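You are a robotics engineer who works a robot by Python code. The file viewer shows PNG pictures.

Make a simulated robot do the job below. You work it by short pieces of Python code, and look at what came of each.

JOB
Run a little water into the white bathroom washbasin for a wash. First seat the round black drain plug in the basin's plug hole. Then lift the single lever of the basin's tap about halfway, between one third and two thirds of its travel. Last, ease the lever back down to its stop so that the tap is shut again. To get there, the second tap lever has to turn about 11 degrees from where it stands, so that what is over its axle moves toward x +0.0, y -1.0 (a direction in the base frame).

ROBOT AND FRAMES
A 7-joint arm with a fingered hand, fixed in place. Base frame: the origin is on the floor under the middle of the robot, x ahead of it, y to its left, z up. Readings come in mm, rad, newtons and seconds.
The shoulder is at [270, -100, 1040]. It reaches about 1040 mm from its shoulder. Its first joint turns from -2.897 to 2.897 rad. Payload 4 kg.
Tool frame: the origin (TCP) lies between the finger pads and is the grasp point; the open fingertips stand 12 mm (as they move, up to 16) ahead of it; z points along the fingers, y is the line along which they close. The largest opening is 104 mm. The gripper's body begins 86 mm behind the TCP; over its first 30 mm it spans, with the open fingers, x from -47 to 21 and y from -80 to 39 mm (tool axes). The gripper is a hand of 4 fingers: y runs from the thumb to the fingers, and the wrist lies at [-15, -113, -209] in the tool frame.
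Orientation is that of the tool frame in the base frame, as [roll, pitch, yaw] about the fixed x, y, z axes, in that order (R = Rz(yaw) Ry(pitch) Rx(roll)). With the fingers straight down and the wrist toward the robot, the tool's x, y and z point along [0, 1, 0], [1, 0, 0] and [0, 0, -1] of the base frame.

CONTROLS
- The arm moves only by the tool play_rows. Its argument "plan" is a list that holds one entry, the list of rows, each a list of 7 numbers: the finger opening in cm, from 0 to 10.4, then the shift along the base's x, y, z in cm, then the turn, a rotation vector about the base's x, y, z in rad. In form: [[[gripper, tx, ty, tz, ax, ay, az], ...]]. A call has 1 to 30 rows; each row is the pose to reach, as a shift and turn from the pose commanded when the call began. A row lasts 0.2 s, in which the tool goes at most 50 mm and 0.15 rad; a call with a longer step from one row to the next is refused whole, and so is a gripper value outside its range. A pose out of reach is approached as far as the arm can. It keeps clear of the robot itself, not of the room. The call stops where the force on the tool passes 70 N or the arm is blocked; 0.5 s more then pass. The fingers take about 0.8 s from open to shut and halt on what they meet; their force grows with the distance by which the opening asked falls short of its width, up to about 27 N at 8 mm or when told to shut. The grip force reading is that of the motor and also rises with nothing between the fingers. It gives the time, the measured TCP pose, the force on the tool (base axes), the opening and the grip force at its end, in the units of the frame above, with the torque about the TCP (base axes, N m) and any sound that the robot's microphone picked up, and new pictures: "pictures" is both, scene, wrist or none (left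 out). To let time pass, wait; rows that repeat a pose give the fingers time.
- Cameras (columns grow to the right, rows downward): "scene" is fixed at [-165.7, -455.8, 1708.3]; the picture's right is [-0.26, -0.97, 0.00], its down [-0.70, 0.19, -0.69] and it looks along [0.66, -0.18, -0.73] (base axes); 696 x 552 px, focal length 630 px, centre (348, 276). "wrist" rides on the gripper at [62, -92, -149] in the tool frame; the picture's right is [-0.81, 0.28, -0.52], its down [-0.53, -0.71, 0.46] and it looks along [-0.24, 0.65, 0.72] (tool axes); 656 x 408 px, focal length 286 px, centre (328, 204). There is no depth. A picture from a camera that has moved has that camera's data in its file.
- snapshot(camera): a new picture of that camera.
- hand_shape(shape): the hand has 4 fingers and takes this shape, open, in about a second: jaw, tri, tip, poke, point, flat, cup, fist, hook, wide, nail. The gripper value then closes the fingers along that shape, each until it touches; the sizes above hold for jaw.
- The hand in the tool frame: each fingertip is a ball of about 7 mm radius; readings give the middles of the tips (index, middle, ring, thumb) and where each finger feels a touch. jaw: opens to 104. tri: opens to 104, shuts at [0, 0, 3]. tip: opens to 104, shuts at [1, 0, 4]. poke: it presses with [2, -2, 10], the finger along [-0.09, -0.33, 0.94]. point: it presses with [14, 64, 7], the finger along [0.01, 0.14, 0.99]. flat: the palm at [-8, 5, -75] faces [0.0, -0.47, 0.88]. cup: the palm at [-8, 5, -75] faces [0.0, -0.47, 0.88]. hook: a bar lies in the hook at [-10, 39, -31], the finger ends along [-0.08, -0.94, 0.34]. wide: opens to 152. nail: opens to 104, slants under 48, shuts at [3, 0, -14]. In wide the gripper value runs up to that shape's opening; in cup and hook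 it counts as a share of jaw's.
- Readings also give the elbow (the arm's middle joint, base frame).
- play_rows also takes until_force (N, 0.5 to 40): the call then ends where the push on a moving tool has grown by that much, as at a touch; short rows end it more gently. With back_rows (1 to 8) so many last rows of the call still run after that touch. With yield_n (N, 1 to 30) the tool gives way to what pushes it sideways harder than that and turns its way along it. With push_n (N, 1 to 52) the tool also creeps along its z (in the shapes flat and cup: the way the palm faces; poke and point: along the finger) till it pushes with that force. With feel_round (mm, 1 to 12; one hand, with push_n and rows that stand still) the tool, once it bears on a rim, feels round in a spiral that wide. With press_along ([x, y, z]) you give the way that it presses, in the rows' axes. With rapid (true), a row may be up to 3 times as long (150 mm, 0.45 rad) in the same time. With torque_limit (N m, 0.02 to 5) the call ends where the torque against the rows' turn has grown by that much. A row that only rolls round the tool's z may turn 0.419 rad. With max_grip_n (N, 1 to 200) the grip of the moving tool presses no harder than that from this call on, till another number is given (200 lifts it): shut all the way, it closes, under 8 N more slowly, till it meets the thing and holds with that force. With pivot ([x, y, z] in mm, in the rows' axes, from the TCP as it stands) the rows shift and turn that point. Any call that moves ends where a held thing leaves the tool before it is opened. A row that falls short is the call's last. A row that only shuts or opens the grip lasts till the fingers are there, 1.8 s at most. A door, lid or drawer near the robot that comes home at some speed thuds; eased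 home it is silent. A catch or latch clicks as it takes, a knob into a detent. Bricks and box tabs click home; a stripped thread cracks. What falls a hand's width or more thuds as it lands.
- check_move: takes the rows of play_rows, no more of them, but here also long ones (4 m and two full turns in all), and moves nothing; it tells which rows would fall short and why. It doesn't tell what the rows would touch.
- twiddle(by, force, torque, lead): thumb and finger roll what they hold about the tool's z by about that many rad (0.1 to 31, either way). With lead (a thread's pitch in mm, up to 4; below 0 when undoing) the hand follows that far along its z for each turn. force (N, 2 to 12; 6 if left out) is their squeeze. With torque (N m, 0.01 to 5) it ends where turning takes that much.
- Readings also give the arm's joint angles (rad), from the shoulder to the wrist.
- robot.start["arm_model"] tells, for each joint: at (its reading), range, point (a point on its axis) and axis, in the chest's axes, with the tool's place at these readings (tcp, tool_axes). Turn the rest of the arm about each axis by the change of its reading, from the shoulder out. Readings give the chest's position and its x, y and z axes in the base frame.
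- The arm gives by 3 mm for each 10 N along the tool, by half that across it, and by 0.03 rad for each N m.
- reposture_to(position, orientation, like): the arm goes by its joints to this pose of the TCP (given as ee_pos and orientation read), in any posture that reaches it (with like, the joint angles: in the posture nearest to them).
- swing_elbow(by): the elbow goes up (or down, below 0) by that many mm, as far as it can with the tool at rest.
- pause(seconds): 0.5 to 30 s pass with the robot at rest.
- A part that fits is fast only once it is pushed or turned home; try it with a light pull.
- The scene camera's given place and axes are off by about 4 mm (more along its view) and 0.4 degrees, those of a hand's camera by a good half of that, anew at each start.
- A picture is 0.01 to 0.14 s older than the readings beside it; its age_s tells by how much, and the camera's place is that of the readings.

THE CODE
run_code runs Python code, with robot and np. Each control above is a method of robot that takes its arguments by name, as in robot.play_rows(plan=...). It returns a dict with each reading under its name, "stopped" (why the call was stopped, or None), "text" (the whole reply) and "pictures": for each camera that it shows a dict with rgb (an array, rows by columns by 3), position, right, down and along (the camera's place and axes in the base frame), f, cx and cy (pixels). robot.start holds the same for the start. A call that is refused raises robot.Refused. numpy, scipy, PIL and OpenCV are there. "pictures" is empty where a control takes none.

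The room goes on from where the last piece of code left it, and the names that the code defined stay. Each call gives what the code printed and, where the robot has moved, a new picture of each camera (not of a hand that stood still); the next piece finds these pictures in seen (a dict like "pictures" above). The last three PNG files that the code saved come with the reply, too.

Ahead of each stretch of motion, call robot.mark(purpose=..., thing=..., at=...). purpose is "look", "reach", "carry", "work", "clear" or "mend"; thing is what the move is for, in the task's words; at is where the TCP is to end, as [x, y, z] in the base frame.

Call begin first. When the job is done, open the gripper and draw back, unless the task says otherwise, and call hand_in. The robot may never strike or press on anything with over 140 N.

Request:
begin()

```text
The code runs in /workdir/runs/start0.
time_s: 0.0
ee_pos: [536.6, -280.0, 1186.2]
orientation: [-3.14, -0.001, 1.57]
force: [1.5, -0.5, 0.2]
torque: [-0.05, 0.0, 0.0]
width: 103.6
gripper_force: 0.1
shape: jaw
fingertips: [[6.5, 58.7, 2.8], [-11.4, 58.7, 3.8], [-27.9, 58.8, 0.0], [-0.1, -58.8, 1.7]]
joint angles: [0.009, -0.525, -0.552, 2.208, 0.091, 0.836, -0.618]
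elbow: [85.2, -120.1, 1427.7]
chest position: [271.1, -2.1, 1038.2]
chest axes: [[1.0, -0.0004, -0.0012], [0.0004, 1.0, 0.0011], [0.0012, -0.0011, 1.0]]
at 0 s; pictures: scene, wrist
```

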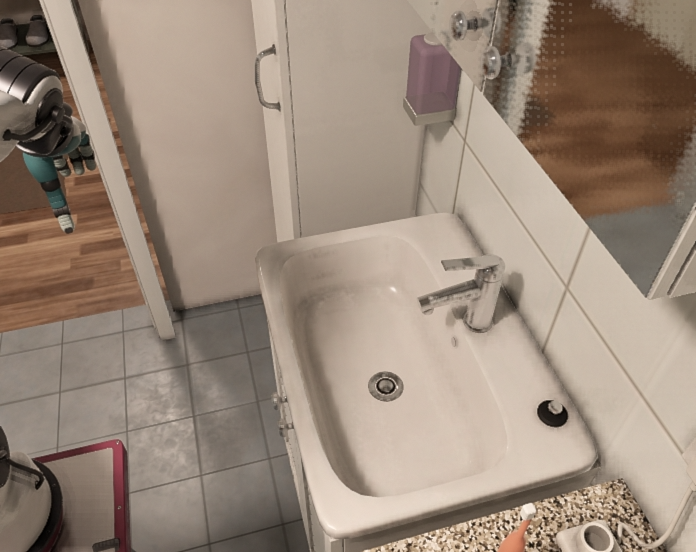

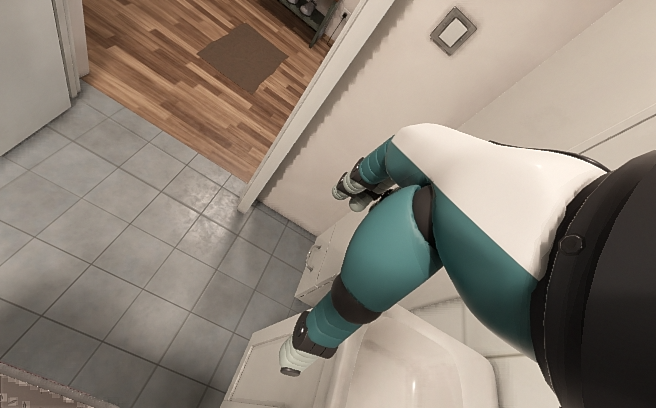

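```python
import numpy as np, cv2, json
from PIL import Image
s=robot.start
for k,v in s.items():
    if k!='pictures': print(k, v)
for c,p in s['pictures'].items():
    print(c,{k:v for k,v in p.items() if k!='rgb'})
def crop(p,x0,y0,x1,y1,sc,name):
    im=Image.fromarray(p['rgb'] if isinstance(p,dict) else p).crop((x0,y0,x1,y1)).resize((int((x1-x0)*sc),int((y1-y0)*sc)),Image.BICUBIC)
    im.save(name)
sc0=s['pictures']['scene']
crop(sc0,400,230,540,360,7,'a.png')
crop(sc0,510,380,600,450,10,'b.png')
crop(sc0,345,355,425,420,10,'c.png')
```

```text
stopped None
text time_s: 0.0
ee_pos: [536.6, -280.0, 1186.2]
orientation: [-3.14, -0.001, 1.57]
force: [1.5, -0.5, 0.2]
torque: [-0.05, 0.0, 0.0]
width: 103.6
gripper_force: 0.1
shape: jaw
fingertips: [[6.5, 58.7, 2.8], [-11.4, 58.7, 3.8], [-27.9, 58.8, 0.0], [-0.1, -58.8, 1.7]]
joint angles: [0.009, -0.525, -0.552, 2.208, 0.091, 0.836, -0.618]
elbow: [85.2, -120.1, 1427.7]
chest position: [271.1, -2.1, 1038.2]
chest axes: [[1.0, -0.0004, -0.0012], [0.0004, 1.0, 0.0011], [0.0012, -0.0011, 1.0]]
time_s 0.0
ee_pos [536.6, -280.0, 1186.2]
orientation [-3.14, -0.001, 1.57]
force [1.5, -0.5, 0.2]
torque [-0.05, 0.0, 0.0]
width 103.6
gripper_force 0.1
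shape jaw
fingertips [[6.5, 58.7, 2.8], [-11.4, 58.7, 3.8], [-27.9, 58.8, 0.0], [-0.1, -58.8, 1.7]]
joint angles [0.009, -0.525, -0.552, 2.208, 0.091, 0.836, -0.618]
elbow [85.2, -120.1, 1427.7]
chest position [271.1, -2.1, 1038.2]
chest axes [[1.0, -0.0004, -0.0012], [0.0004, 1.0, 0.0011], [0.0012, -0.0011, 1.0]]
arm_model {'at': [0.00908, -0.52534, -0.55222, 2.20819, 0.09093, 0.83549, -0.61715], 'range': [[-2.86234, 2.86234], [-1.46608, 2.05949], [-2.56563, 2.56563], [0.03491, 2.56563], [-2.86234, 2.86234], [-2.00713, 2.00713], [-3.00197, 3.00197]], 'point': [[-1.1, -99.0, -142.9], [-1.2, -98.8, 1.1], [-65.2, -98.1, 111.1], [-185.0, -117.8, 384.8], [-77.1, -181.9, 402.4], [149.6, -291.8, 358.9], [191.8, -291.9, 303.0]], 'axis': [[0.0012, -0.0011, -1.0], [0.009, 1.0, -0.0011], [-0.5026, 0.0055, 0.8645], [0.4612, 0.8475, 0.2627], [0.8867, -0.4298, -0.1702], [0.4622, 0.8157, 0.3479], [0.6028, -0.0012, -0.7979]], 'slides': [False, False, False, False, False, False, False], 'tcp': [263.4, -277.1, 149.8], 'tool_axes': [[0.0005, 1.0, -0.0011], [1.0, -0.0005, 0.0013], [0.0013, -0.0011, -1.0]]}
scene {'position': array([-165.7, -455.8, 1708.3]), 'right': array([-0.26  , -0.9656,  0.    ]), 'down': array([-0.701 ,  0.1888, -0.6877]), 'along': array([ 0.664 , -0.1788, -0.726 ]), 'f': 629.6, 'cx': 348.0, 'cy': 276.0, 'age_s': 0.078}
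wrist {'position': array([ 444.1, -218.7, 1335.9]), 'right': array([ 0.274 , -0.8107,  0.5173]), 'down': array([-0.7149, -0.5316, -0.4544]), 'along': array([ 0.6433, -0.2453, -0.7252]), 'f': 286.2, 'cx': 328.0, 'cy': 204.0, 'age_s': 0.095}
at 0 s; pictures: a.png, b.png, c.png
```

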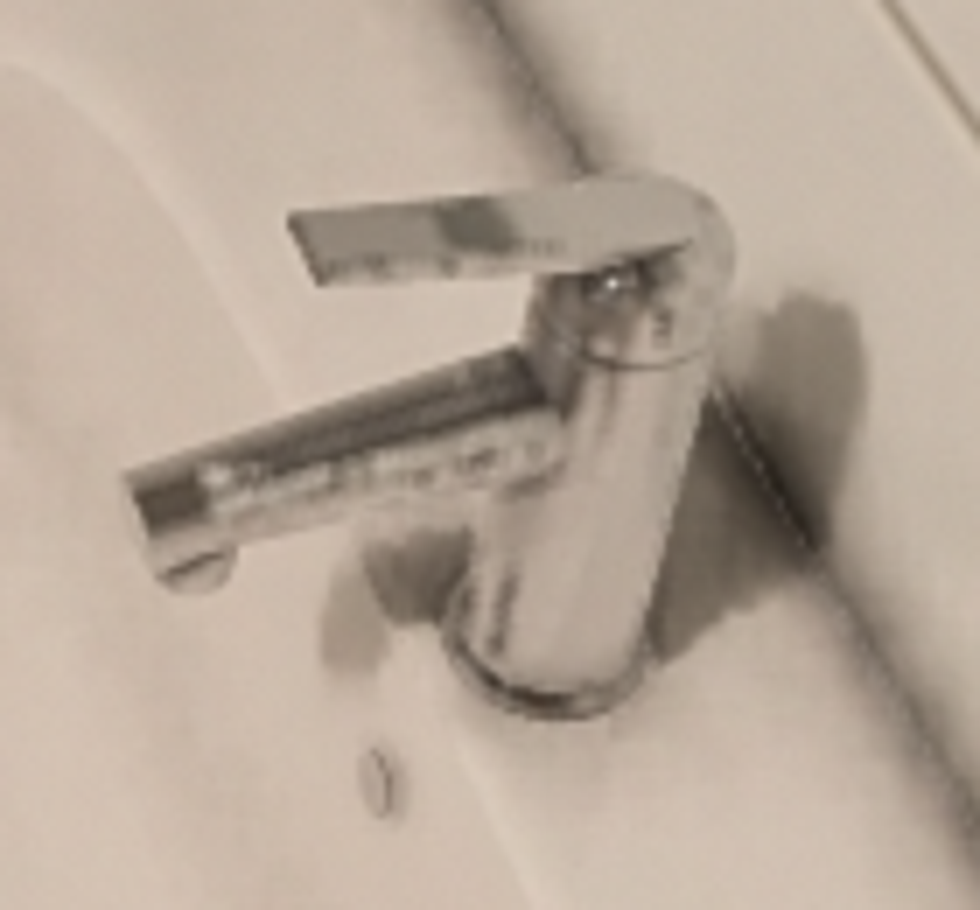

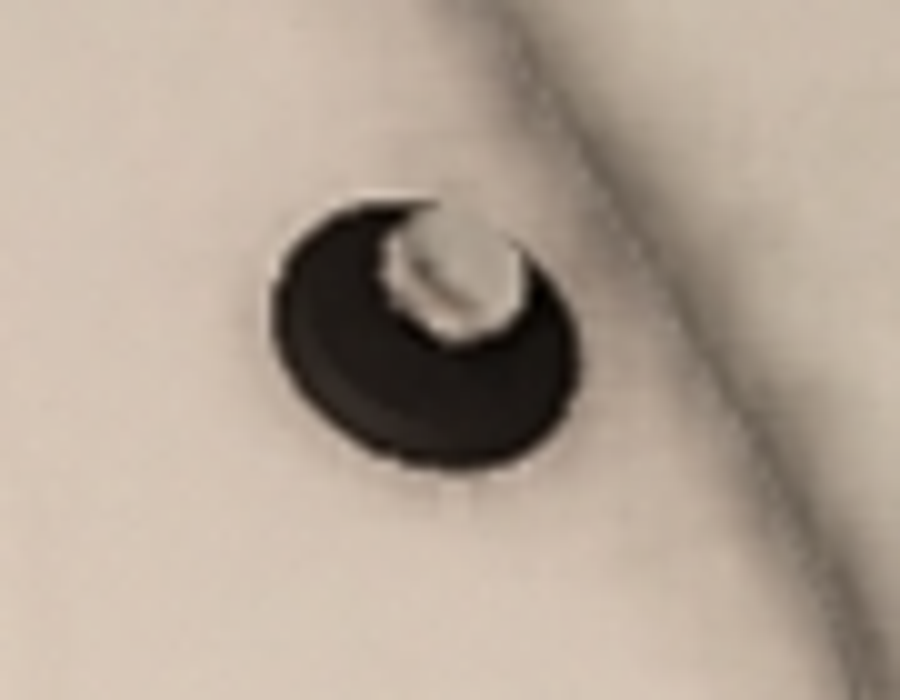

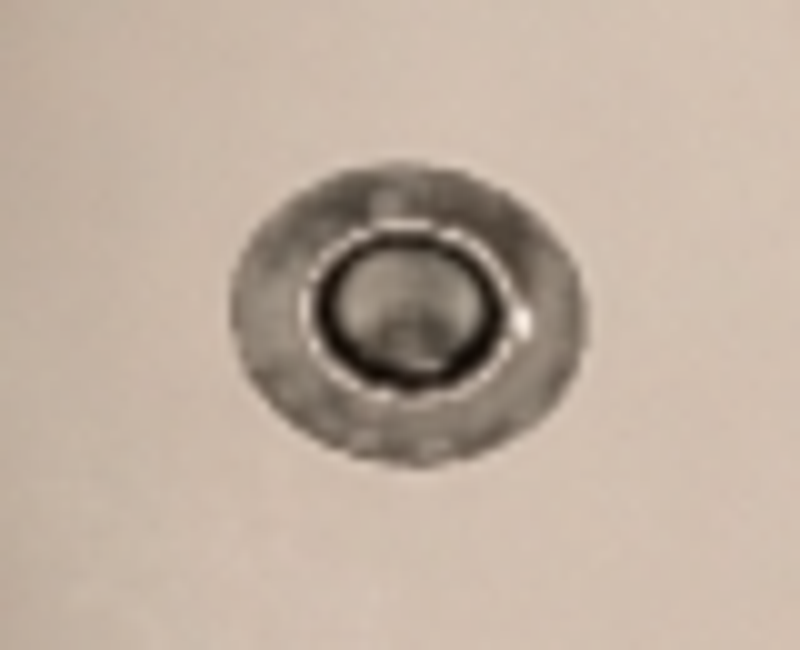

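```python
from scipy.spatial.transform import Rotation as Rot
def ray(p,u,v):
    d=np.array(p['along'])+np.array(p['right'])*(u-p['cx'])/p['f']+np.array(p['down'])*(v-p['cy'])/p['f']
    return np.array(p['position'],float), d/np.linalg.norm(d)
def onz(p,u,v,z):
    o,d=ray(p,u,v); return o+d*(z-o[2])/d[2]
def onplane(p,u,v,ax,val):
    o,d=ray(p,u,v); return o+d*(val-o[ax])/d[ax]
def proj(p,X):
    r=np.array(X,float)-p['position']; z=r@p['along']
    return np.array([p['cx']+p['f']*(r@p['right'])/z, p['cy']+p['f']*(r@p['down'])/z])
def tri(*obs):
    A=np.zeros((3,3));b=np.zeros(3)
    for p,u,v in obs:
        o,d=ray(p,u,v);M=np.eye(3)-np.outer(d,d);A+=M;b+=M@o
    X=np.linalg.solve(A,b)
    return X,[np.round(proj(p,X)-[u,v],1) for p,u,v in obs]
np.set_printoptions(precision=1,suppress=True)
w0=s['pictures']['wrist']
for z in (800,850,900):
    print(z)
    for n,(u,v) in dict(plug=(552.5,413),tapbase=(479,322),drain=(386,386.5),c_fl=(257,250),c_bl=(455,213),c_br=(600,462),c_fr=(325,538)).items():
        print('  ',n,onz(sc0,u,v,z))
crop(w0,200,260,560,408,3,'a.png')
crop(sc0,230,190,696,552,2.4,'b.png')
```

```text
800
   plug [ 277.2 -924.   800. ]
   tapbase [ 488. -884.  800.]
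   drain [ 397.8 -674.6  800. ]
   c_fl [ 785.5 -517.   800. ]
   c_bl [ 787.9 -955.8  800. ]
   c_br [ 179.2 -953.9  800. ]
   c_fr [ 176.9 -514.1  800. ]
850
   plug [ 252.9 -898.2  850. ]
   tapbase [ 452.  -860.4  850. ]
   drain [ 366.8 -662.5  850. ]
   c_fl [ 733.1 -513.7  850. ]
   c_bl [ 735.4 -928.3  850. ]
   c_br [ 160.2 -926.5  850. ]
   c_fr [ 158.  -510.9  850. ]
900
   plug [ 228.5 -872.4  900. ]
   tapbase [ 416.1 -836.8  900. ]
   drain [ 335.8 -650.5  900. ]
   c_fl [ 680.8 -510.3  900. ]
   c_bl [ 682.9 -900.8  900. ]
   c_br [ 141.2 -899.   900. ]
   c_fr [ 139.2 -507.7  900. ]
at 0 s; pictures: a.png, b.png
```

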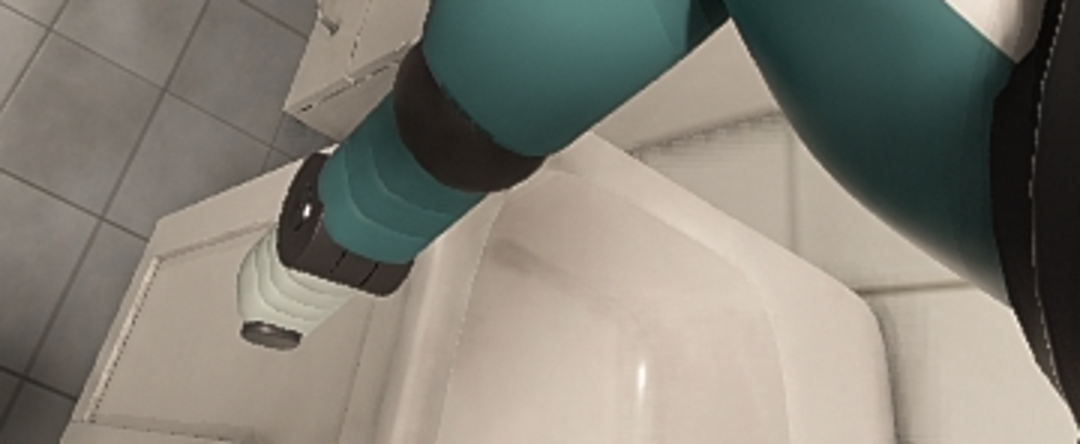

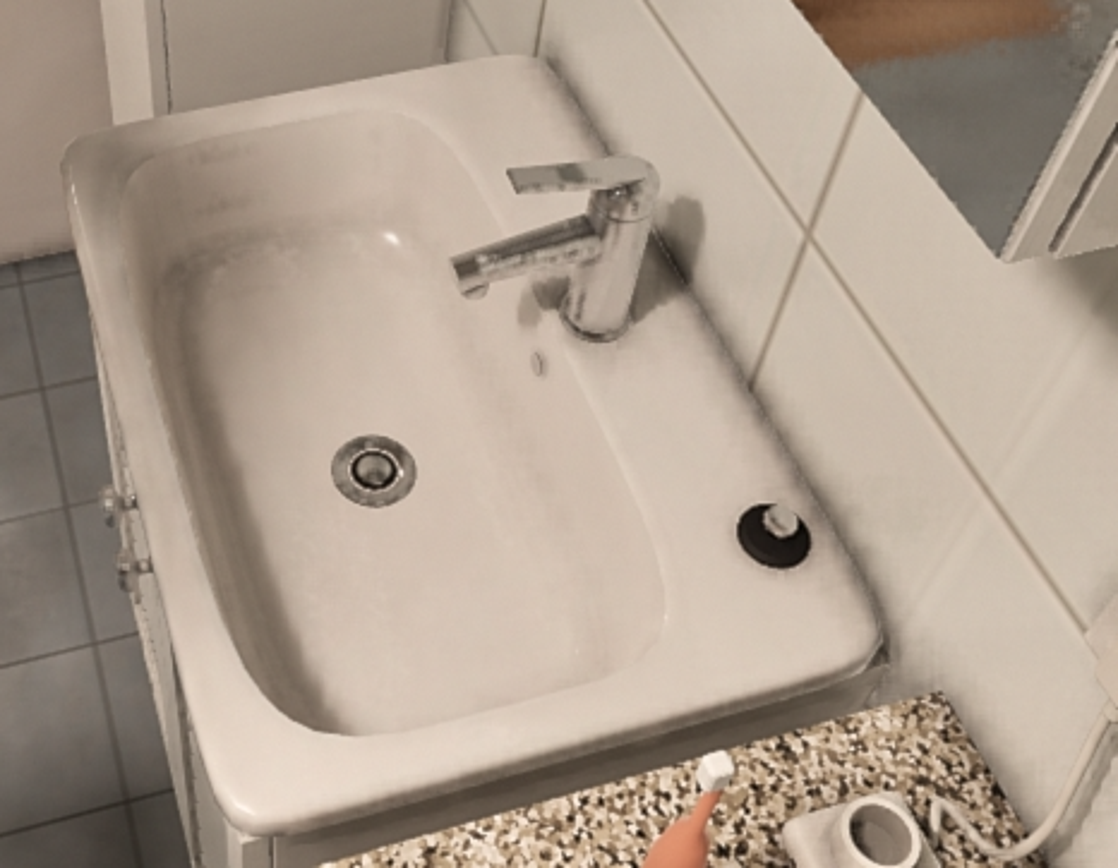

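```python
print(tri((sc0,453,213),(w0,487,358)))
print(tri((sc0,416,215),(w0,412,313)))
print('wall corner',tri((sc0,456,210),(w0,488,357)))
for z in (800,850,900):
    print(z,[onz(w0,200+u/3,260+v/3,z) for u,v in [(592,132),(700,198),(860,293),(885,350),(895,440),(400,380),(385,440)]])
    print(z,[onz(sc0,230+u/2.4,190+v/2.4,z) for u,v in [(80,137),(300,95),(520,55),(580,110),(750,385),(880,630)]])
# mirror cabinet
for y in (-930,-800,-780):
    print(y,[onplane(sc0,u,v,1,y) for u,v in [(648,298),(696,293),(485,97),(490,63),(457,25),(410,0),(428,124)]])
```

```text
(array([ 740.7, -926.5,  844.8]), [array([-0.1,  0.4]), array([ 0.3, -0.1])])
(array([ 899.7, -899. ,  654.5]), [array([-6.7, 18.1]), array([13.2, -5.3])])
wall corner (array([ 747.7, -936. ,  842.9]), [array([-0.2,  1.3]), array([ 0.9, -0.5])])
800 [array([ 769. , -661.9,  800. ]), array([ 767.3, -785.3,  800. ]), array([ 767.2, -988.5,  800. ]), array([  729.8, -1017. ,   800. ]), array([  661.7, -1019.3,   800. ]), array([ 546.5, -538.3,  800. ]), array([ 514.5, -537.6,  800. ])]
800 [array([ 790.7, -531.2,  800. ]), array([ 793. , -729.5,  800. ]), array([ 792.9, -938.3,  800. ]), array([ 710. , -962.5,  800. ]), array([ 397.8, -967.5,  800. ]), array([ 194.9, -957.3,  800. ])]
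850 [array([ 738.6, -620.6,  850. ]), array([ 737.2, -732.5,  850. ]), array([ 737. , -916.6,  850. ]), array([ 703.2, -942.6,  850. ]), array([ 641.4, -944.6,  850. ]), array([ 536.9, -508.5,  850. ]), array([ 507.9, -507.9,  850. ])]
850 [array([ 738., -527.,  850.]), array([ 740.2, -714.4,  850. ]), array([ 740.1, -911.7,  850. ]), array([ 661.8, -934.6,  850. ]), array([ 366.8, -939.3,  850. ]), array([ 175.1, -929.7,  850. ])]
900 [array([ 708.3, -579.2,  900. ]), array([ 707. , -679.6,  900. ]), array([ 706.9, -844.8,  900. ]), array([ 676.5, -868.1,  900. ]), array([ 621.1, -869.9,  900. ]), array([ 527.4, -478.7,  900. ]), array([ 501.3, -478.1,  900. ])]
900 [array([ 685.4, -522.9,  900. ]), array([ 687.5, -699.3,  900. ]), array([ 687.4, -885.2,  900. ]), array([ 613.6, -906.7,  900. ]), array([ 335.8, -911.2,  900. ]), array([ 155.2, -902. ,  900. ])]
-930 [array([ 221. , -930. , 1145.8]), array([ 170.4, -930. , 1209.2]), array([ 698.6, -930. , 1139.9]), array([ 702. , -930. , 1200.2]), array([ 845.7, -930. , 1199.7]), array([1091.7, -930. , 1143.9]), array([ 927.6, -930. ,  943.2])]
-800 [array([ 115., -800., 1300.]), array([  78.2, -800. , 1346. ]), array([ 461.7, -800. , 1295.7]), array([ 464.1, -800. , 1339.5]), array([ 568.4, -800. , 1339.1]), array([ 747. , -800. , 1298.6]), array([ 627.9, -800. , 1153. ])]
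-780 [array([  98.7, -780. , 1323.7]), array([  64.1, -780. , 1367.1]), array([ 425.2, -780. , 1319.7]), array([ 427.5, -780. , 1360.9]), array([ 525.8, -780. , 1360.5]), array([ 693.9, -780. , 1322.4]), array([ 581.8, -780. , 1185.2])]
at 0 s; pictures: none, as the robot has not moved
```

```python
snaps=[robot.snapshot(camera='scene') for i in range(6)]
print(snaps[0].keys())
def getp(r,c): return r['pictures'][c]
avg=np.mean([getp(r,'scene')['rgb'].astype(float) for r in snaps],0)
S0=dict(sc0); S0['rgb']=avg.astype(np.uint8)
def rectify(p,cx,cy,z,half,res,name=None):
    n=int(2*half*res)
    xs=cx+(np.arange(n)-n/2+.5)/res; ys=cy-(np.arange(n)-n/2+.5)/res
    X,Y=np.meshgrid(xs,ys); P=np.stack([X,Y,np.full_like(X,z)],-1)-p['position']
    zz=P@p['along']; U=p['cx']+p['f']*(P@p['right'])/zz-.5; V=p['cy']+p['f']*(P@p['down'])/zz-.5
    im=cv2.remap(np.ascontiguousarray(p['rgb']),U.astype(np.float32),V.astype(np.float32),cv2.INTER_CUBIC)
    for g in np.arange(np.ceil((cx-half)/10)*10,cx+half,10):
        u=int((g-cx)*res+n/2); cv2.line(im,(u,0),(u,12),(255,0,0),1); cv2.putText(im,str(int(g)),(u-12,24),0,0.35,(255,0,0))
    for g in np.arange(np.ceil((cy-half)/10)*10,cy+half,10):
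        v=int(-(g-cy)*res+n/2); cv2.line(im,(0,v),(12,v),(255,0,0),1); cv2.putText(im,str(int(g)),(14,v+4),0,0.35,(255,0,0))
    if name: Image.fromarray(im).save(name)
    return im
rectify(S0,250,-900,855,50,8,'a.png')
rectify(S0,450,-695,715,50,8,'b.png')
crop(S0,400,230,540,360,7,'c.png')
for z in (900,950,1000): print('brush',onz(sc0,528,511,z))
for n,(u,v) in dict(tipfar=(400+290/7,230+213/7),tipnear=(400+320/7,230+285/7),top=(400+645/7,230+235/7),spout=(400+140/7,230+505/7),seam=(400+625/7,230+305/7)).items():
    print(n,[onplane(sc0,u,v,0,x) for x in (440,452,464)])
```

```text
dict_keys(['stopped', 'text', 'taken', 'pictures'])
brush [ 104.1 -772.   900. ]
brush [  87.4 -752.4  950. ]
brush [  70.7 -732.9 1000. ]
tipfar [array([ 440. , -763.7, 1040.2]), array([ 452. , -769.8, 1026.9]), array([ 464. , -775.9, 1013.7])]
tipnear [array([ 440. , -773.5, 1015.3]), array([ 452. , -779.8, 1001.6]), array([ 464. , -786.1,  987.9])]
top [array([ 440. , -851.2, 1010.4]), array([ 452. , -859. ,  996.6]), array([ 464. , -866.8,  982.8])]
spout [array([ 440. , -737.4,  953.1]), array([ 452. , -743. ,  938.1]), array([ 464. , -748.6,  923.1])]
seam [array([ 440. , -850.3,  988.1]), array([ 452. , -858.1,  973.8]), array([ 464. , -865.9,  959.6])]
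at 0 s; pictures: a.png, b.png, c.png
```

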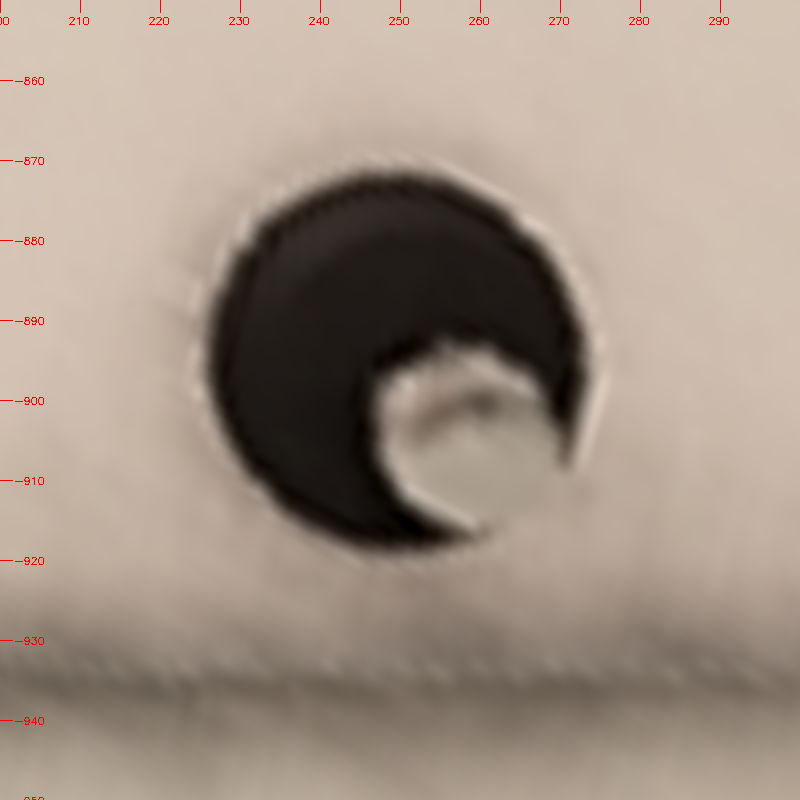

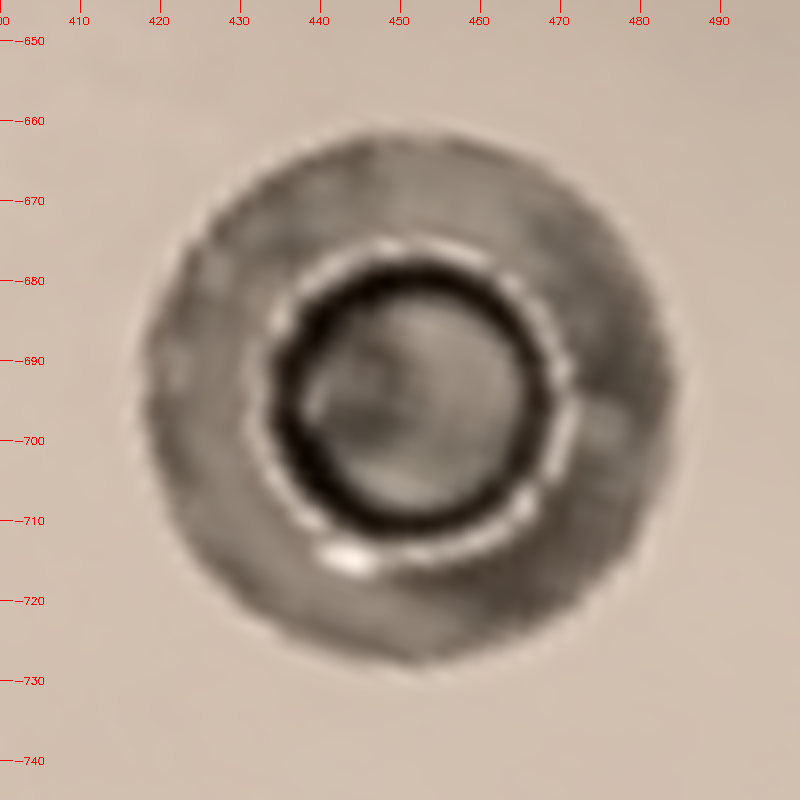

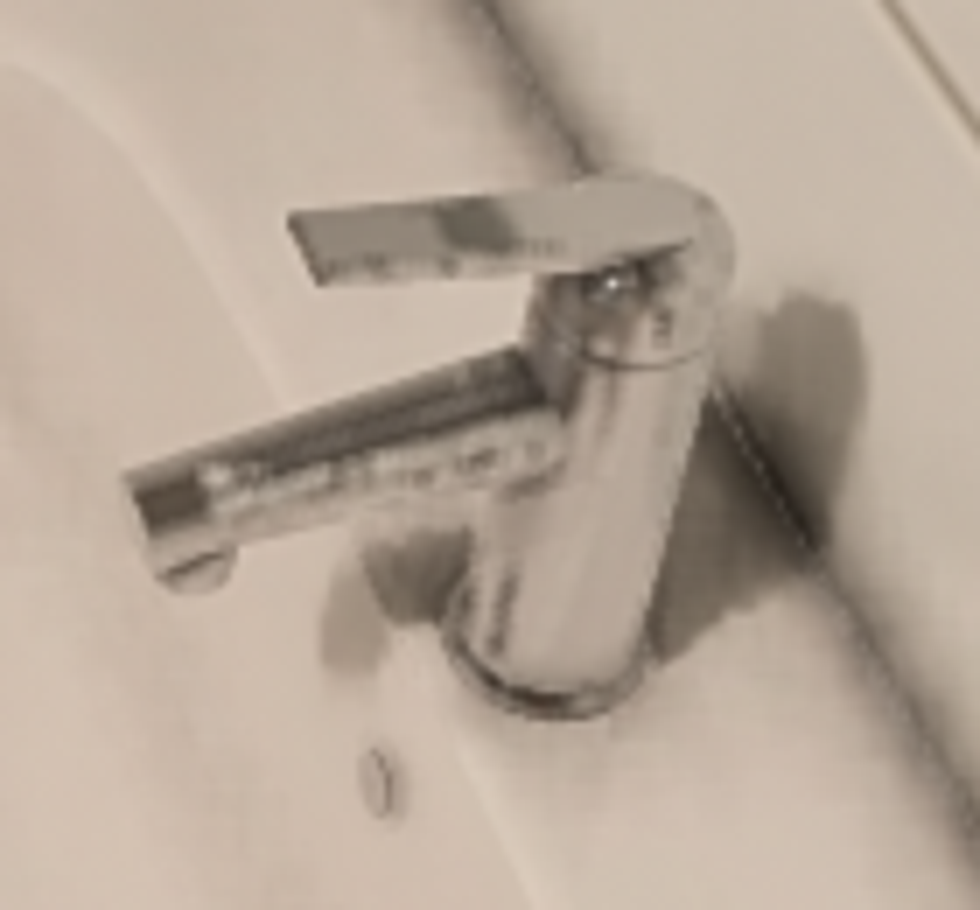

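```python
from scipy.spatial.transform import Slerp
from scipy.interpolate import CubicSpline, PchipInterpolator
Rdown=np.array([[0,1,0],[1,0,0],[0,0,-1.]]).T
def Rlean(lean,yaw=0,pitch=0):
    # lean (deg): fingers tip toward -y (wall), hand top toward +y
    return (Rot.from_euler('z',yaw,degrees=True)*Rot.from_euler('y',pitch,degrees=True)*Rot.from_euler('x',-lean,degrees=True)).as_matrix()@Rdown
cmd={'p':np.array(s['ee_pos'],float),'R':Rot.from_euler('xyz',s['orientation']).as_matrix(),'g':10.4}
def rows_for(poses):
    out=[]
    for g,p,R in poses:
        out.append([float(g),*((np.array(p)-cmd['p'])/10).tolist(),*Rot.from_matrix(R@cmd['R'].T).as_rotvec().tolist()])
    return out
def path(wps,vmax=40,wmax=0.11,n=None,ease=True):
    # wps: list of (g,p,R); smooth spline from the commanded pose
    P=np.array([cmd['p']]+[w[1] for w in wps],float); G=[cmd['g']]+[w[0] for w in wps]
    RV=np.array([np.zeros(3)]+[Rot.from_matrix(w[2]@cmd['R'].T).as_rotvec() for w in wps])
    seg=np.maximum(np.linalg.norm(np.diff(P,axis=0),axis=1)/vmax,np.linalg.norm(np.diff(RV,axis=0),axis=1)/wmax)+1e-6
    t=np.r_[0,np.cumsum(seg)]
    fp=PchipInterpolator(t,P) if len(t)>2 else (lambda x:P[0]+(P[1]-P[0])*x/t[1])
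    fr=PchipInterpolator(t,RV) if len(t)>2 else (lambda x:RV[1]*x/t[1])
    if n is None: n=int(np.ceil(t[-1]))+(2 if ease else 0)
    w=np.ones(n)
    if ease and n>=4: w[0]=.45;w[1]=.85;w[-1]=.35;w[-2]=.75
    u=np.cumsum(w)/w.sum()*t[-1]
    return [(float(np.interp(x,t,G)),fp(x),Rot.from_rotvec(fr(x)).as_matrix()@cmd['R']) for x in u]
log=[]
def show(r):
    for k in ('stopped','time_s','ee_pos','orientation','force','torque','width','gripper_force','fingertips','joint angles','elbow'):
        if k in r: print(k,r[k])
    for k in r:
        if k not in ('stopped','time_s','ee_pos','orientation','force','torque','width','gripper_force','fingertips','joint angles','elbow','text','pictures','chest position','chest axes','shape'): print(k,r[k])
def Rm(r): return Rot.from_euler('xyz',r['orientation']).as_matrix()
def play(poses,**kw):
    r=robot.play_rows(plan=[rows_for(poses)],**kw); log.append(r)
    if r['stopped'] is None:
        cmd['g'],cmd['p'],cmd['R']=poses[-1][0],np.array(poses[-1][1],float),poses[-1][2]
    else:
        cmd['g'],cmd['p'],cmd['R']=poses[-1][0],np.array(r['ee_pos'],float),Rm(r)
    show(r); return r
def check(poses):
    print(robot.check_move(plan=[rows_for(poses)])['text'])
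def wcam(p,R):
    return dict(position=np.array(p)+R@[62,-92,-149],right=R@np.array([-0.81,0.28,-0.52]),down=R@np.array([-0.53,-0.71,0.46]),along=R@np.array([-0.24,0.65,0.72]),f=286.2,cx=328,cy=204)
pts=dict(plug=(252,-897,870),drain=(451,-695,715),ltip=(452,-775,1014),cap=(452,-859,997),base=(452,-860,850),spout=(452,-743,938))
R15=Rlean(15); print(R15.round(2).tolist())
for p,R in [((330,-640,1070),Rlean(10)),((290,-760,1010),R15),((255,-860,940),R15),((252,-880,920),R15),((252,-897,872),R15)]:
    c=wcam(p,R); print(p,{k:proj(c,v).round().tolist() for k,v in pts.items()})
check([(6,(330,-640,1070),Rlean(10)),(5,(255,-860,940),R15),(4,(252,-897,872),R15),(4,(252,-880,920),R15),(4,(350,-710,880),R15),(4,(451,-695,735),R15),(4,(380,-690,900),R15),(4,(452,-700,1050),Rlean(30)),(4,(452,-785,1005),Rlean(30))])
```

```text
[[0.0, 1.0, 0.0], [0.97, 0.0, -0.26], [-0.26, 0.0, -0.97]]
(330, -640, 1070) {'plug': [350.0, 459.0], 'drain': [239.0, 266.0], 'ltip': [403.0, 246.0], 'cap': [431.0, 283.0], 'base': [354.0, 299.0], 'spout': [342.0, 248.0]}
(290, -760, 1010) {'plug': [306.0, 386.0], 'drain': [194.0, 186.0], 'ltip': [383.0, 134.0], 'cap': [412.0, 193.0], 'base': [324.0, 226.0], 'spout': [312.0, 145.0]}
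(255, -860, 940) {'plug': [294.0, 303.0], 'drain': [168.0, 101.0], 'ltip': [392.0, -23.0], 'cap': [426.0, 76.0], 'base': [320.0, 145.0], 'spout': [302.0, 11.0]}
(252, -880, 920) {'plug': [294.0, 285.0], 'drain': [162.0, 79.0], 'ltip': [401.0, -72.0], 'cap': [436.0, 43.0], 'base': [321.0, 124.0], 'spout': [303.0, -29.0]}
(252, -897, 872) {'plug': [323.0, 261.0], 'drain': [163.0, 42.0], 'ltip': [456.0, -175.0], 'cap': [485.0, -18.0], 'base': [342.0, 91.0], 'spout': [330.0, -107.0]}
every row is in reach
fingertips at the last pose, as now bent (base frame): [[508.0, -780.0, 1001.0], [509.0, -795.0, 1009.0], [509.0, -808.0, 1021.0], [391.0, -785.0, 1005.0]]
at 0 s; pictures: scene, wrist
```

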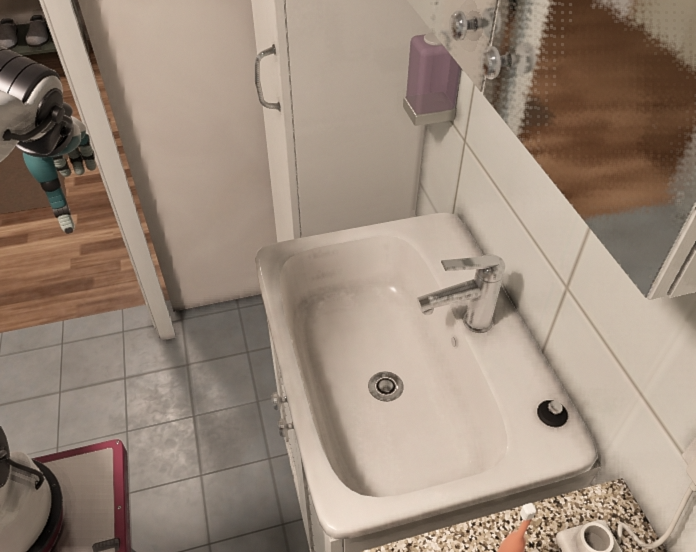

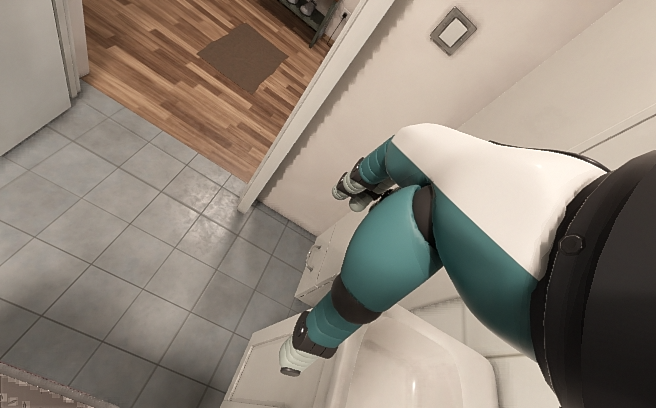

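```python
robot.mark(purpose='reach',thing='black drain plug',at=[252,-897,872])
r=robot.hand_shape(shape='tri'); show(r)
ps=path([(7,(390,-570,1100),Rlean(8)),(4.6,(275,-810,975),R15)],vmax=41)
print(len(ps))
r=play(ps,pictures='both')
W1=r['pictures']['wrist'];S1=r['pictures']['scene']
```

```text
stopped None
time_s 0.9
ee_pos [536.4, -279.6, 1186.6]
orientation [-3.14, -0.001, 1.571]
force [0.3, 0.7, 0.0]
torque [0.01, -0.03, 0.02]
width 101.9
gripper_force 0.0
fingertips [[7.8, 57.8, 2.6], [-9.0, 58.3, 4.0], [-24.8, -7.6, -50.1], [-0.1, -58.8, 1.7]]
joint angles [0.009, -0.525, -0.552, 2.206, 0.091, 0.838, -0.616]
elbow [85.2, -120.1, 1427.7]
18
stopped None
time_s 5.7
ee_pos [273.9, -807.7, 979.1]
orientation [3.139, 0.259, 1.575]
force [-0.5, 0.7, -0.1]
torque [-0.02, -0.01, -0.04]
width 46.2
gripper_force 0.1
fingertips [[8.0, 30.0, 4.4], [-9.4, 29.5, 4.4], [-24.6, -7.2, -56.6], [1.0, -31.2, 3.0]]
joint angles [-0.838, -1.079, -1.937, 1.278, -0.38, 0.993, -1.492]
elbow [44.3, -406.1, 1227.2]
joints allow a turn about the tool's z of [1.222, -1.92]
at 6 s; pictures: scene, wrist
```

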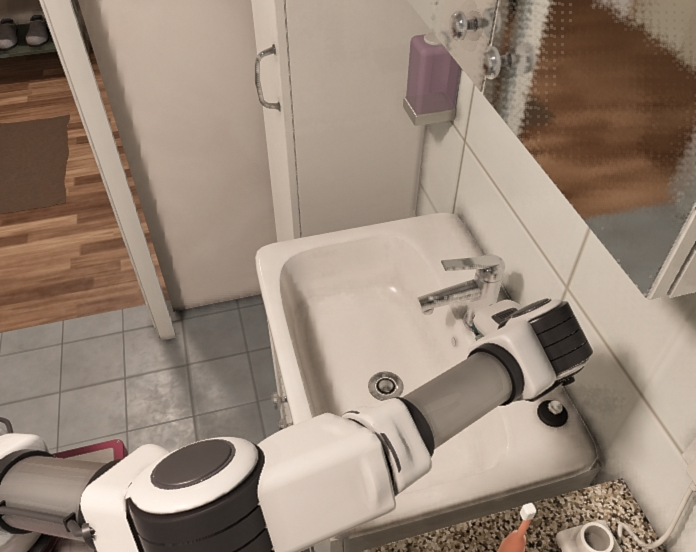

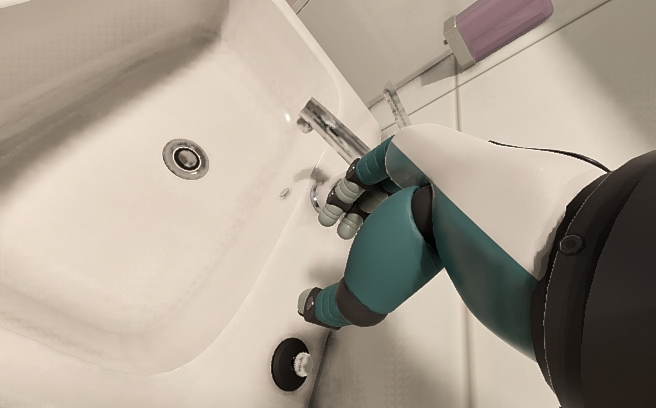

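```python
def avgsnap(cam,n=6):
    rs=[robot.snapshot(camera=cam)['pictures'][cam] for i in range(n)]
    p=dict(rs[-1]); p['rgb']=np.mean([q['rgb'].astype(float) for q in rs],0).round().astype(np.uint8); return p
W1a=avgsnap('wrist')
print({k:v for k,v in W1a.items() if k!='rgb'}); print(W1['position'])
r=robot.play_rows.__doc__
crop(W1a,255,325,335,405,11,'a.png')
crop(W1a,150,125,225,195,11,'b.png')
crop(W1a,280,65,430,225,6,'c.png')
```

```text
{'position': array([ 181.3, -709.3, 1106.7]), 'right': array([ 0.3, -0.6,  0.7]), 'down': array([-0.7, -0.6, -0.3]), 'along': array([ 0.6, -0.4, -0.6]), 'f': 286.2, 'cx': 328.0, 'cy': 204.0, 'age_s': 0.097}
[ 181.3 -709.3 1106.7]
at 6 s; pictures: a.png, b.png, c.png
```

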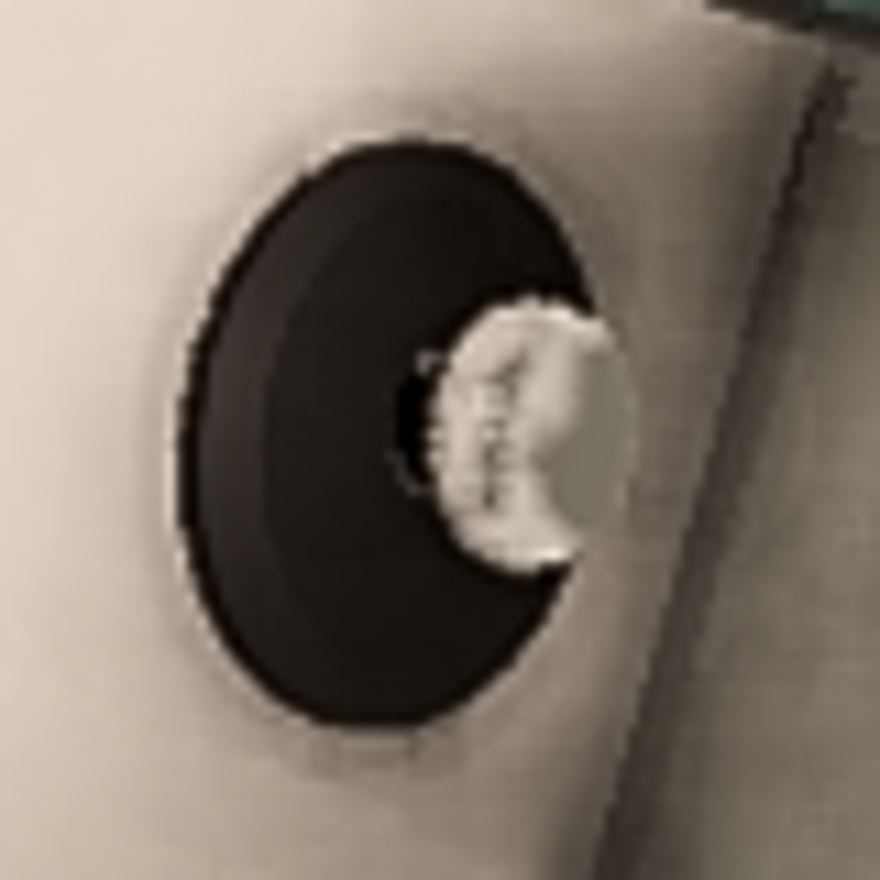

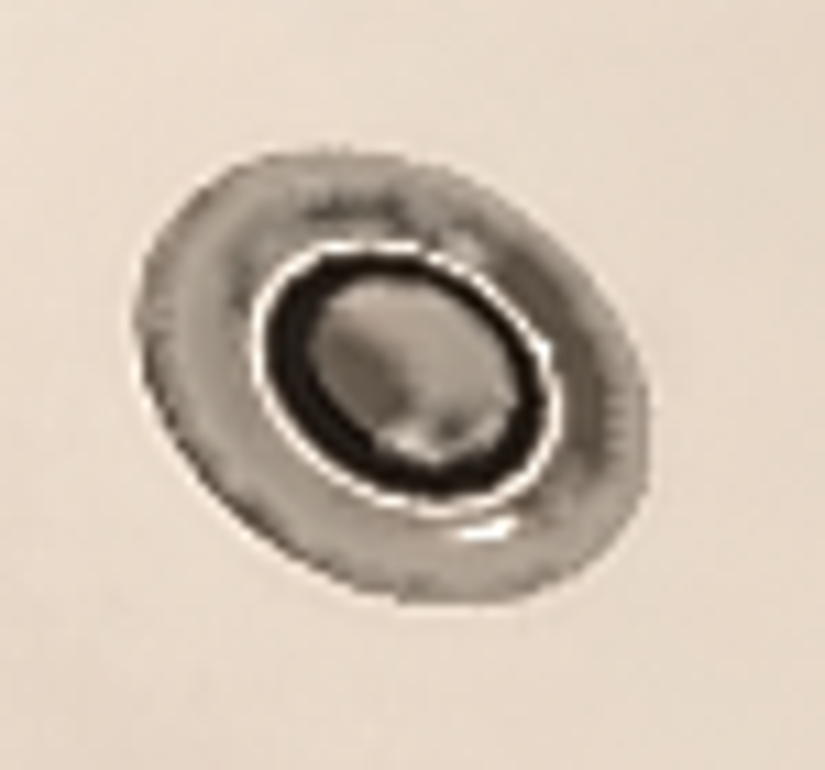

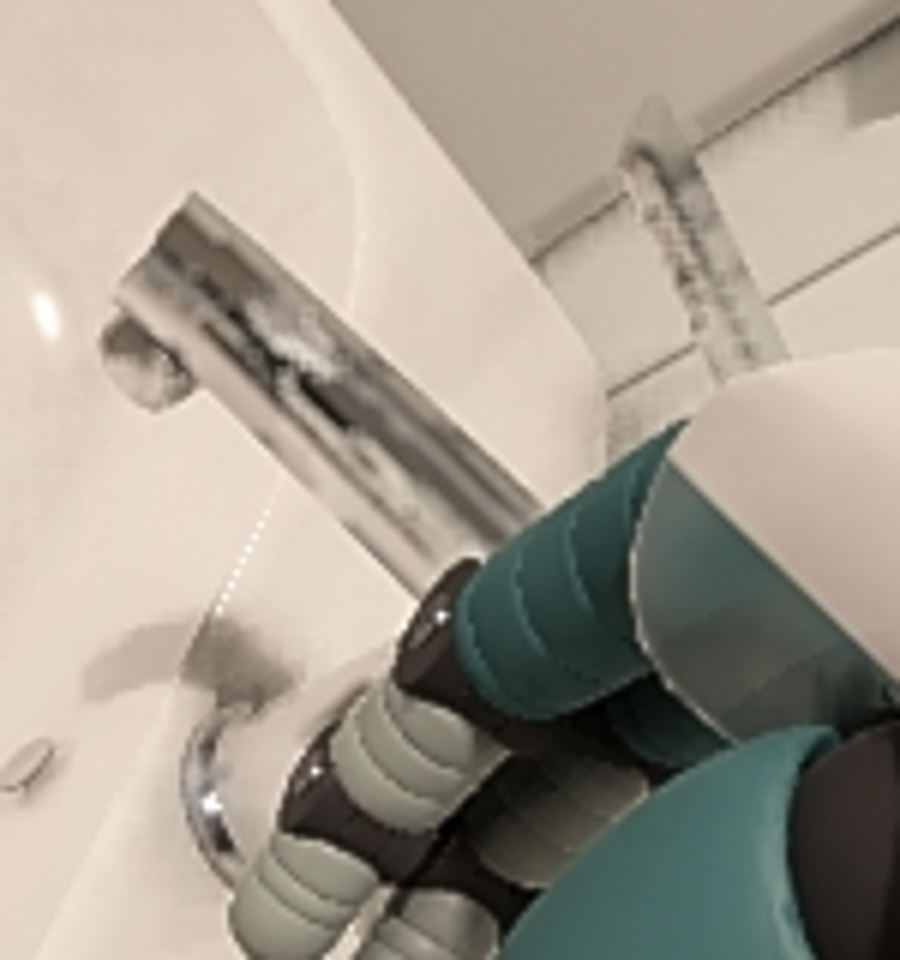

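```python
def ell_center(p,box,thr,z):
    x0,y0,x1,y1=box; g=cv2.resize(p['rgb'][y0:y1,x0:x1].mean(2).astype(np.float32),None,fx=8,fy=8,interpolation=cv2.INTER_CUBIC)
    cs,_=cv2.findContours((g<thr).astype(np.uint8),cv2.RETR_EXTERNAL,cv2.CHAIN_APPROX_NONE)
    c=max(cs,key=cv2.contourArea)[:,0,:]
    uv=(c+.5)/8+[x0,y0]
    return uv
def fitcirc(P):
    A=np.c_[2*P[:,0],2*P[:,1],np.ones(len(P))]; b=(P[:,:2]**2).sum(1); x=np.linalg.lstsq(A,b,rcond=None)[0]
    R=np.sqrt(x[2]+x[0]**2+x[1]**2); return x[:2],R,np.std(np.linalg.norm(P[:,:2]-x[:2],axis=1))
print('drain',tri((S0,345+408/10,355+312/10),(W1a,150+405/11,125+376/11)))
print('drain outer',tri((S0,345+409/10,355+315/10),(W1a,150+394/11,125+377/11)))
print('lever far',tri((S0,400+290/7,230+213/7),(W1a,280+655/6,65+92/6)))
print('lever near',tri((S0,400+318/7,230+275/7),(W1a,280+622/6,65+150/6)))
print('spout far',tri((S0,400+122/7,230+473/7),(W1a,280+193/6,65+193/6)))
print('overflow',tri((S0,400+378/7,230+780/7),(W1a,280+28/6,65+768/6)))
print('knob top',tri((S0,510+468/10,380+255/10),(W1a,255+578/11,325+438/11)))
print('disc',tri((S0,510+427/10,380+335/10),(W1a,255+392/11,325+435/11)))
for z in (850,855,860):
    for p,box in ((S0,(530,392,575,432)),(W1a,(265,330,312,398))):
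        uv=ell_center(p,box,70,z); h=cv2.convexHull(uv.astype(np.float32))[:,0,:]
        P=np.array([onz(p,u,v,z) for u,v in h]); print(z,fitcirc(P))
print('wall',[onz(W1a,255+u/11,325+v/11,850) for u,v in [(830,80),(720,430),(600,870)]])
rectify(W1a,252,-898,855,50,8,'a.png');rectify(W1a,451,-695,715,50,8,'b.png')
```

```text
drain (array([ 487.2, -709.3,  652. ]), [array([0.1, 1.4]), array([ 1.4, -1. ])])
drain outer (array([ 483.8, -708.3,  655.6]), [array([0.1, 1.6]), array([ 1.5, -1.2])])
lever far (array([ 473.1, -785.8, 1004.2]), [array([ 3.2, -0.8]), array([-3.8, -3.5])])
lever near (array([ 456.2, -786.2, 1000.7]), [array([ 3. , -0.8]), array([-3.7, -3.4])])
spout far (array([ 481.6, -754.5,  917.1]), [array([ 2.1, -1.3]), array([-3.3, -1.5])])
overflow (array([ 510.3, -858. ,  725.4]), [array([ 2.5, -1.1]), array([-2.6, -1.4])])
knob top (array([ 236.1, -882.4,  903.5]), [array([-0.1,  0.3]), array([ 0.6, -0.3])])
disc (array([ 234.3, -879.4,  885.5]), [array([-0.1,  0.3]), array([ 0.5, -0.2])])
850 (array([ 251.9, -898. ]), np.float64(23.311442163255293), np.float64(0.26091511685055413))
850 (array([ 243.7, -907.1]), np.float64(24.083285859949992), np.float64(0.41110003702248665))
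855 (array([ 249.5, -895.4]), np.float64(23.175642080746), np.float64(0.2593951639386922))
855 (array([ 242.5, -903.2]), np.float64(23.614191861886013), np.float64(0.4030926346651832))
860 (array([ 247.1, -892.8]), np.float64(23.039841998237392), np.float64(0.2578752110268338))
860 (array([ 241.2, -899.4]), np.float64(23.14509786384566), np.float64(0.39508523230793685))
wall [array([ 292.7, -946.6,  850. ]), array([ 257.2, -944.6,  850. ]), array([ 219.8, -944.6,  850. ])]
at 6 s; pictures: a.png, b.png
```

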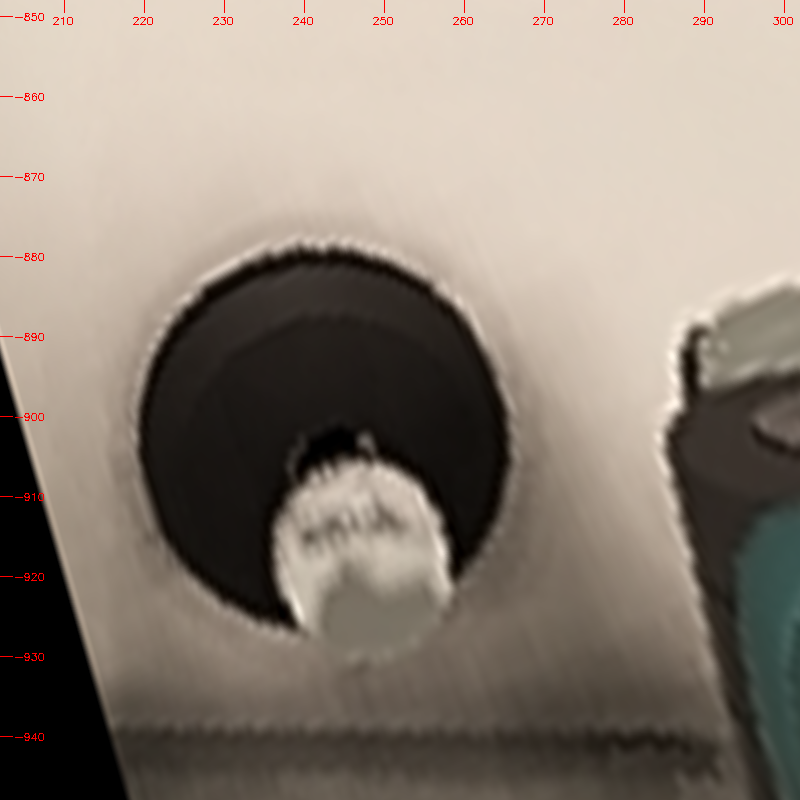

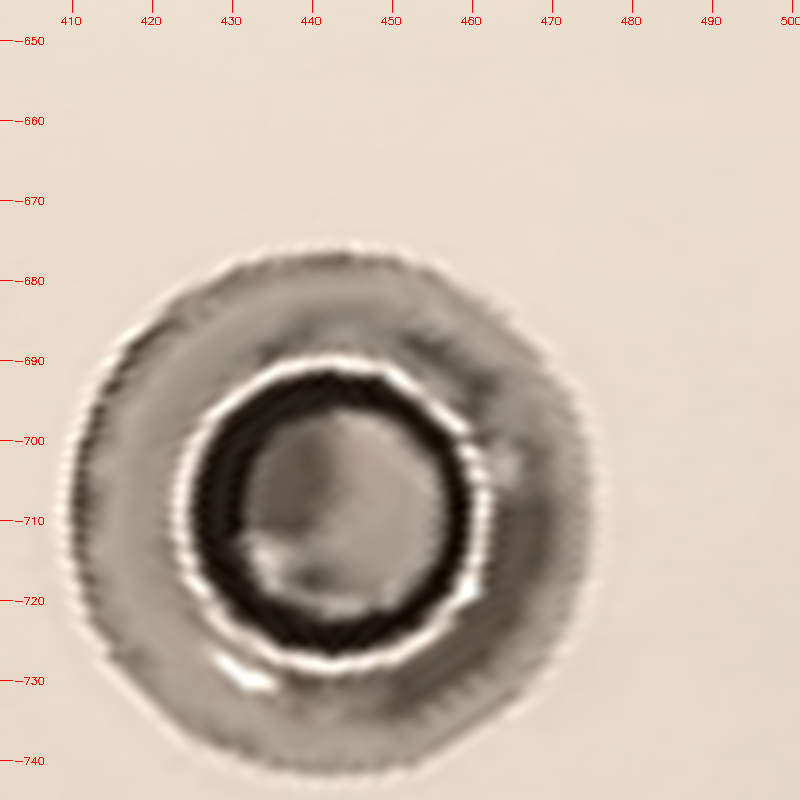

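```python
robot.mark(purpose='reach',thing='black drain plug',at=[243,-901,874])
ps=path([(4.4,(245,-882,922),R15)],vmax=24)
r=play(ps,pictures='both')
W2=avgsnap('wrist'); print(W2['position'])
def tool2base(r,t): return np.array(r['ee_pos'])+Rm(r)@np.array(t)
def overlay(p,pts,box,sc,name,rad=None):
    x0,y0,x1,y1=box
    im=np.array(Image.fromarray(p['rgb']).crop(box).resize((int((x1-x0)*sc),int((y1-y0)*sc)),Image.BICUBIC))
    for X in pts:
        u,v=(proj(p,X)-[x0,y0])*sc; cv2.circle(im,(int(u),int(v)),2,(255,0,0),-1)
        if rad: cv2.circle(im,(int(u),int(v)),int(rad*p['f']*sc/((np.array(X)-p['position'])@p['along'])),(255,255,0),1)
    Image.fromarray(im).save(name)
overlay(W2,[tool2base(r,t) for t in r['fingertips']],(240,180,400,350),6,'a.png',7)
rectify(W2,245,-902,855,50,8,'b.png');rectify(W2,445,-705,715,50,8,'c.png')
```

```text
stopped None
time_s 7.4
ee_pos [243.7, -879.3, 922.5]
orientation [3.139, 0.259, 1.577]
force [0.3, 0.2, -0.3]
torque [-0.04, 0.02, 0.01]
width 44.7
gripper_force 0.2
fingertips [[8.1, 28.9, 3.2], [-8.8, 29.2, 3.9], [-24.6, -7.2, -56.6], [0.3, -29.7, 4.1]]
joint angles [-0.998, -1.267, -1.981, 0.885, -0.435, 1.147, -1.614]
elbow [79.0, -463.9, 1153.8]
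joints allow a turn about the tool's z of [1.222, -0.349]
[ 149.8 -781.7 1051.5]
at 7 s; pictures: scene, wrist, a.png, b.png, c.png
```

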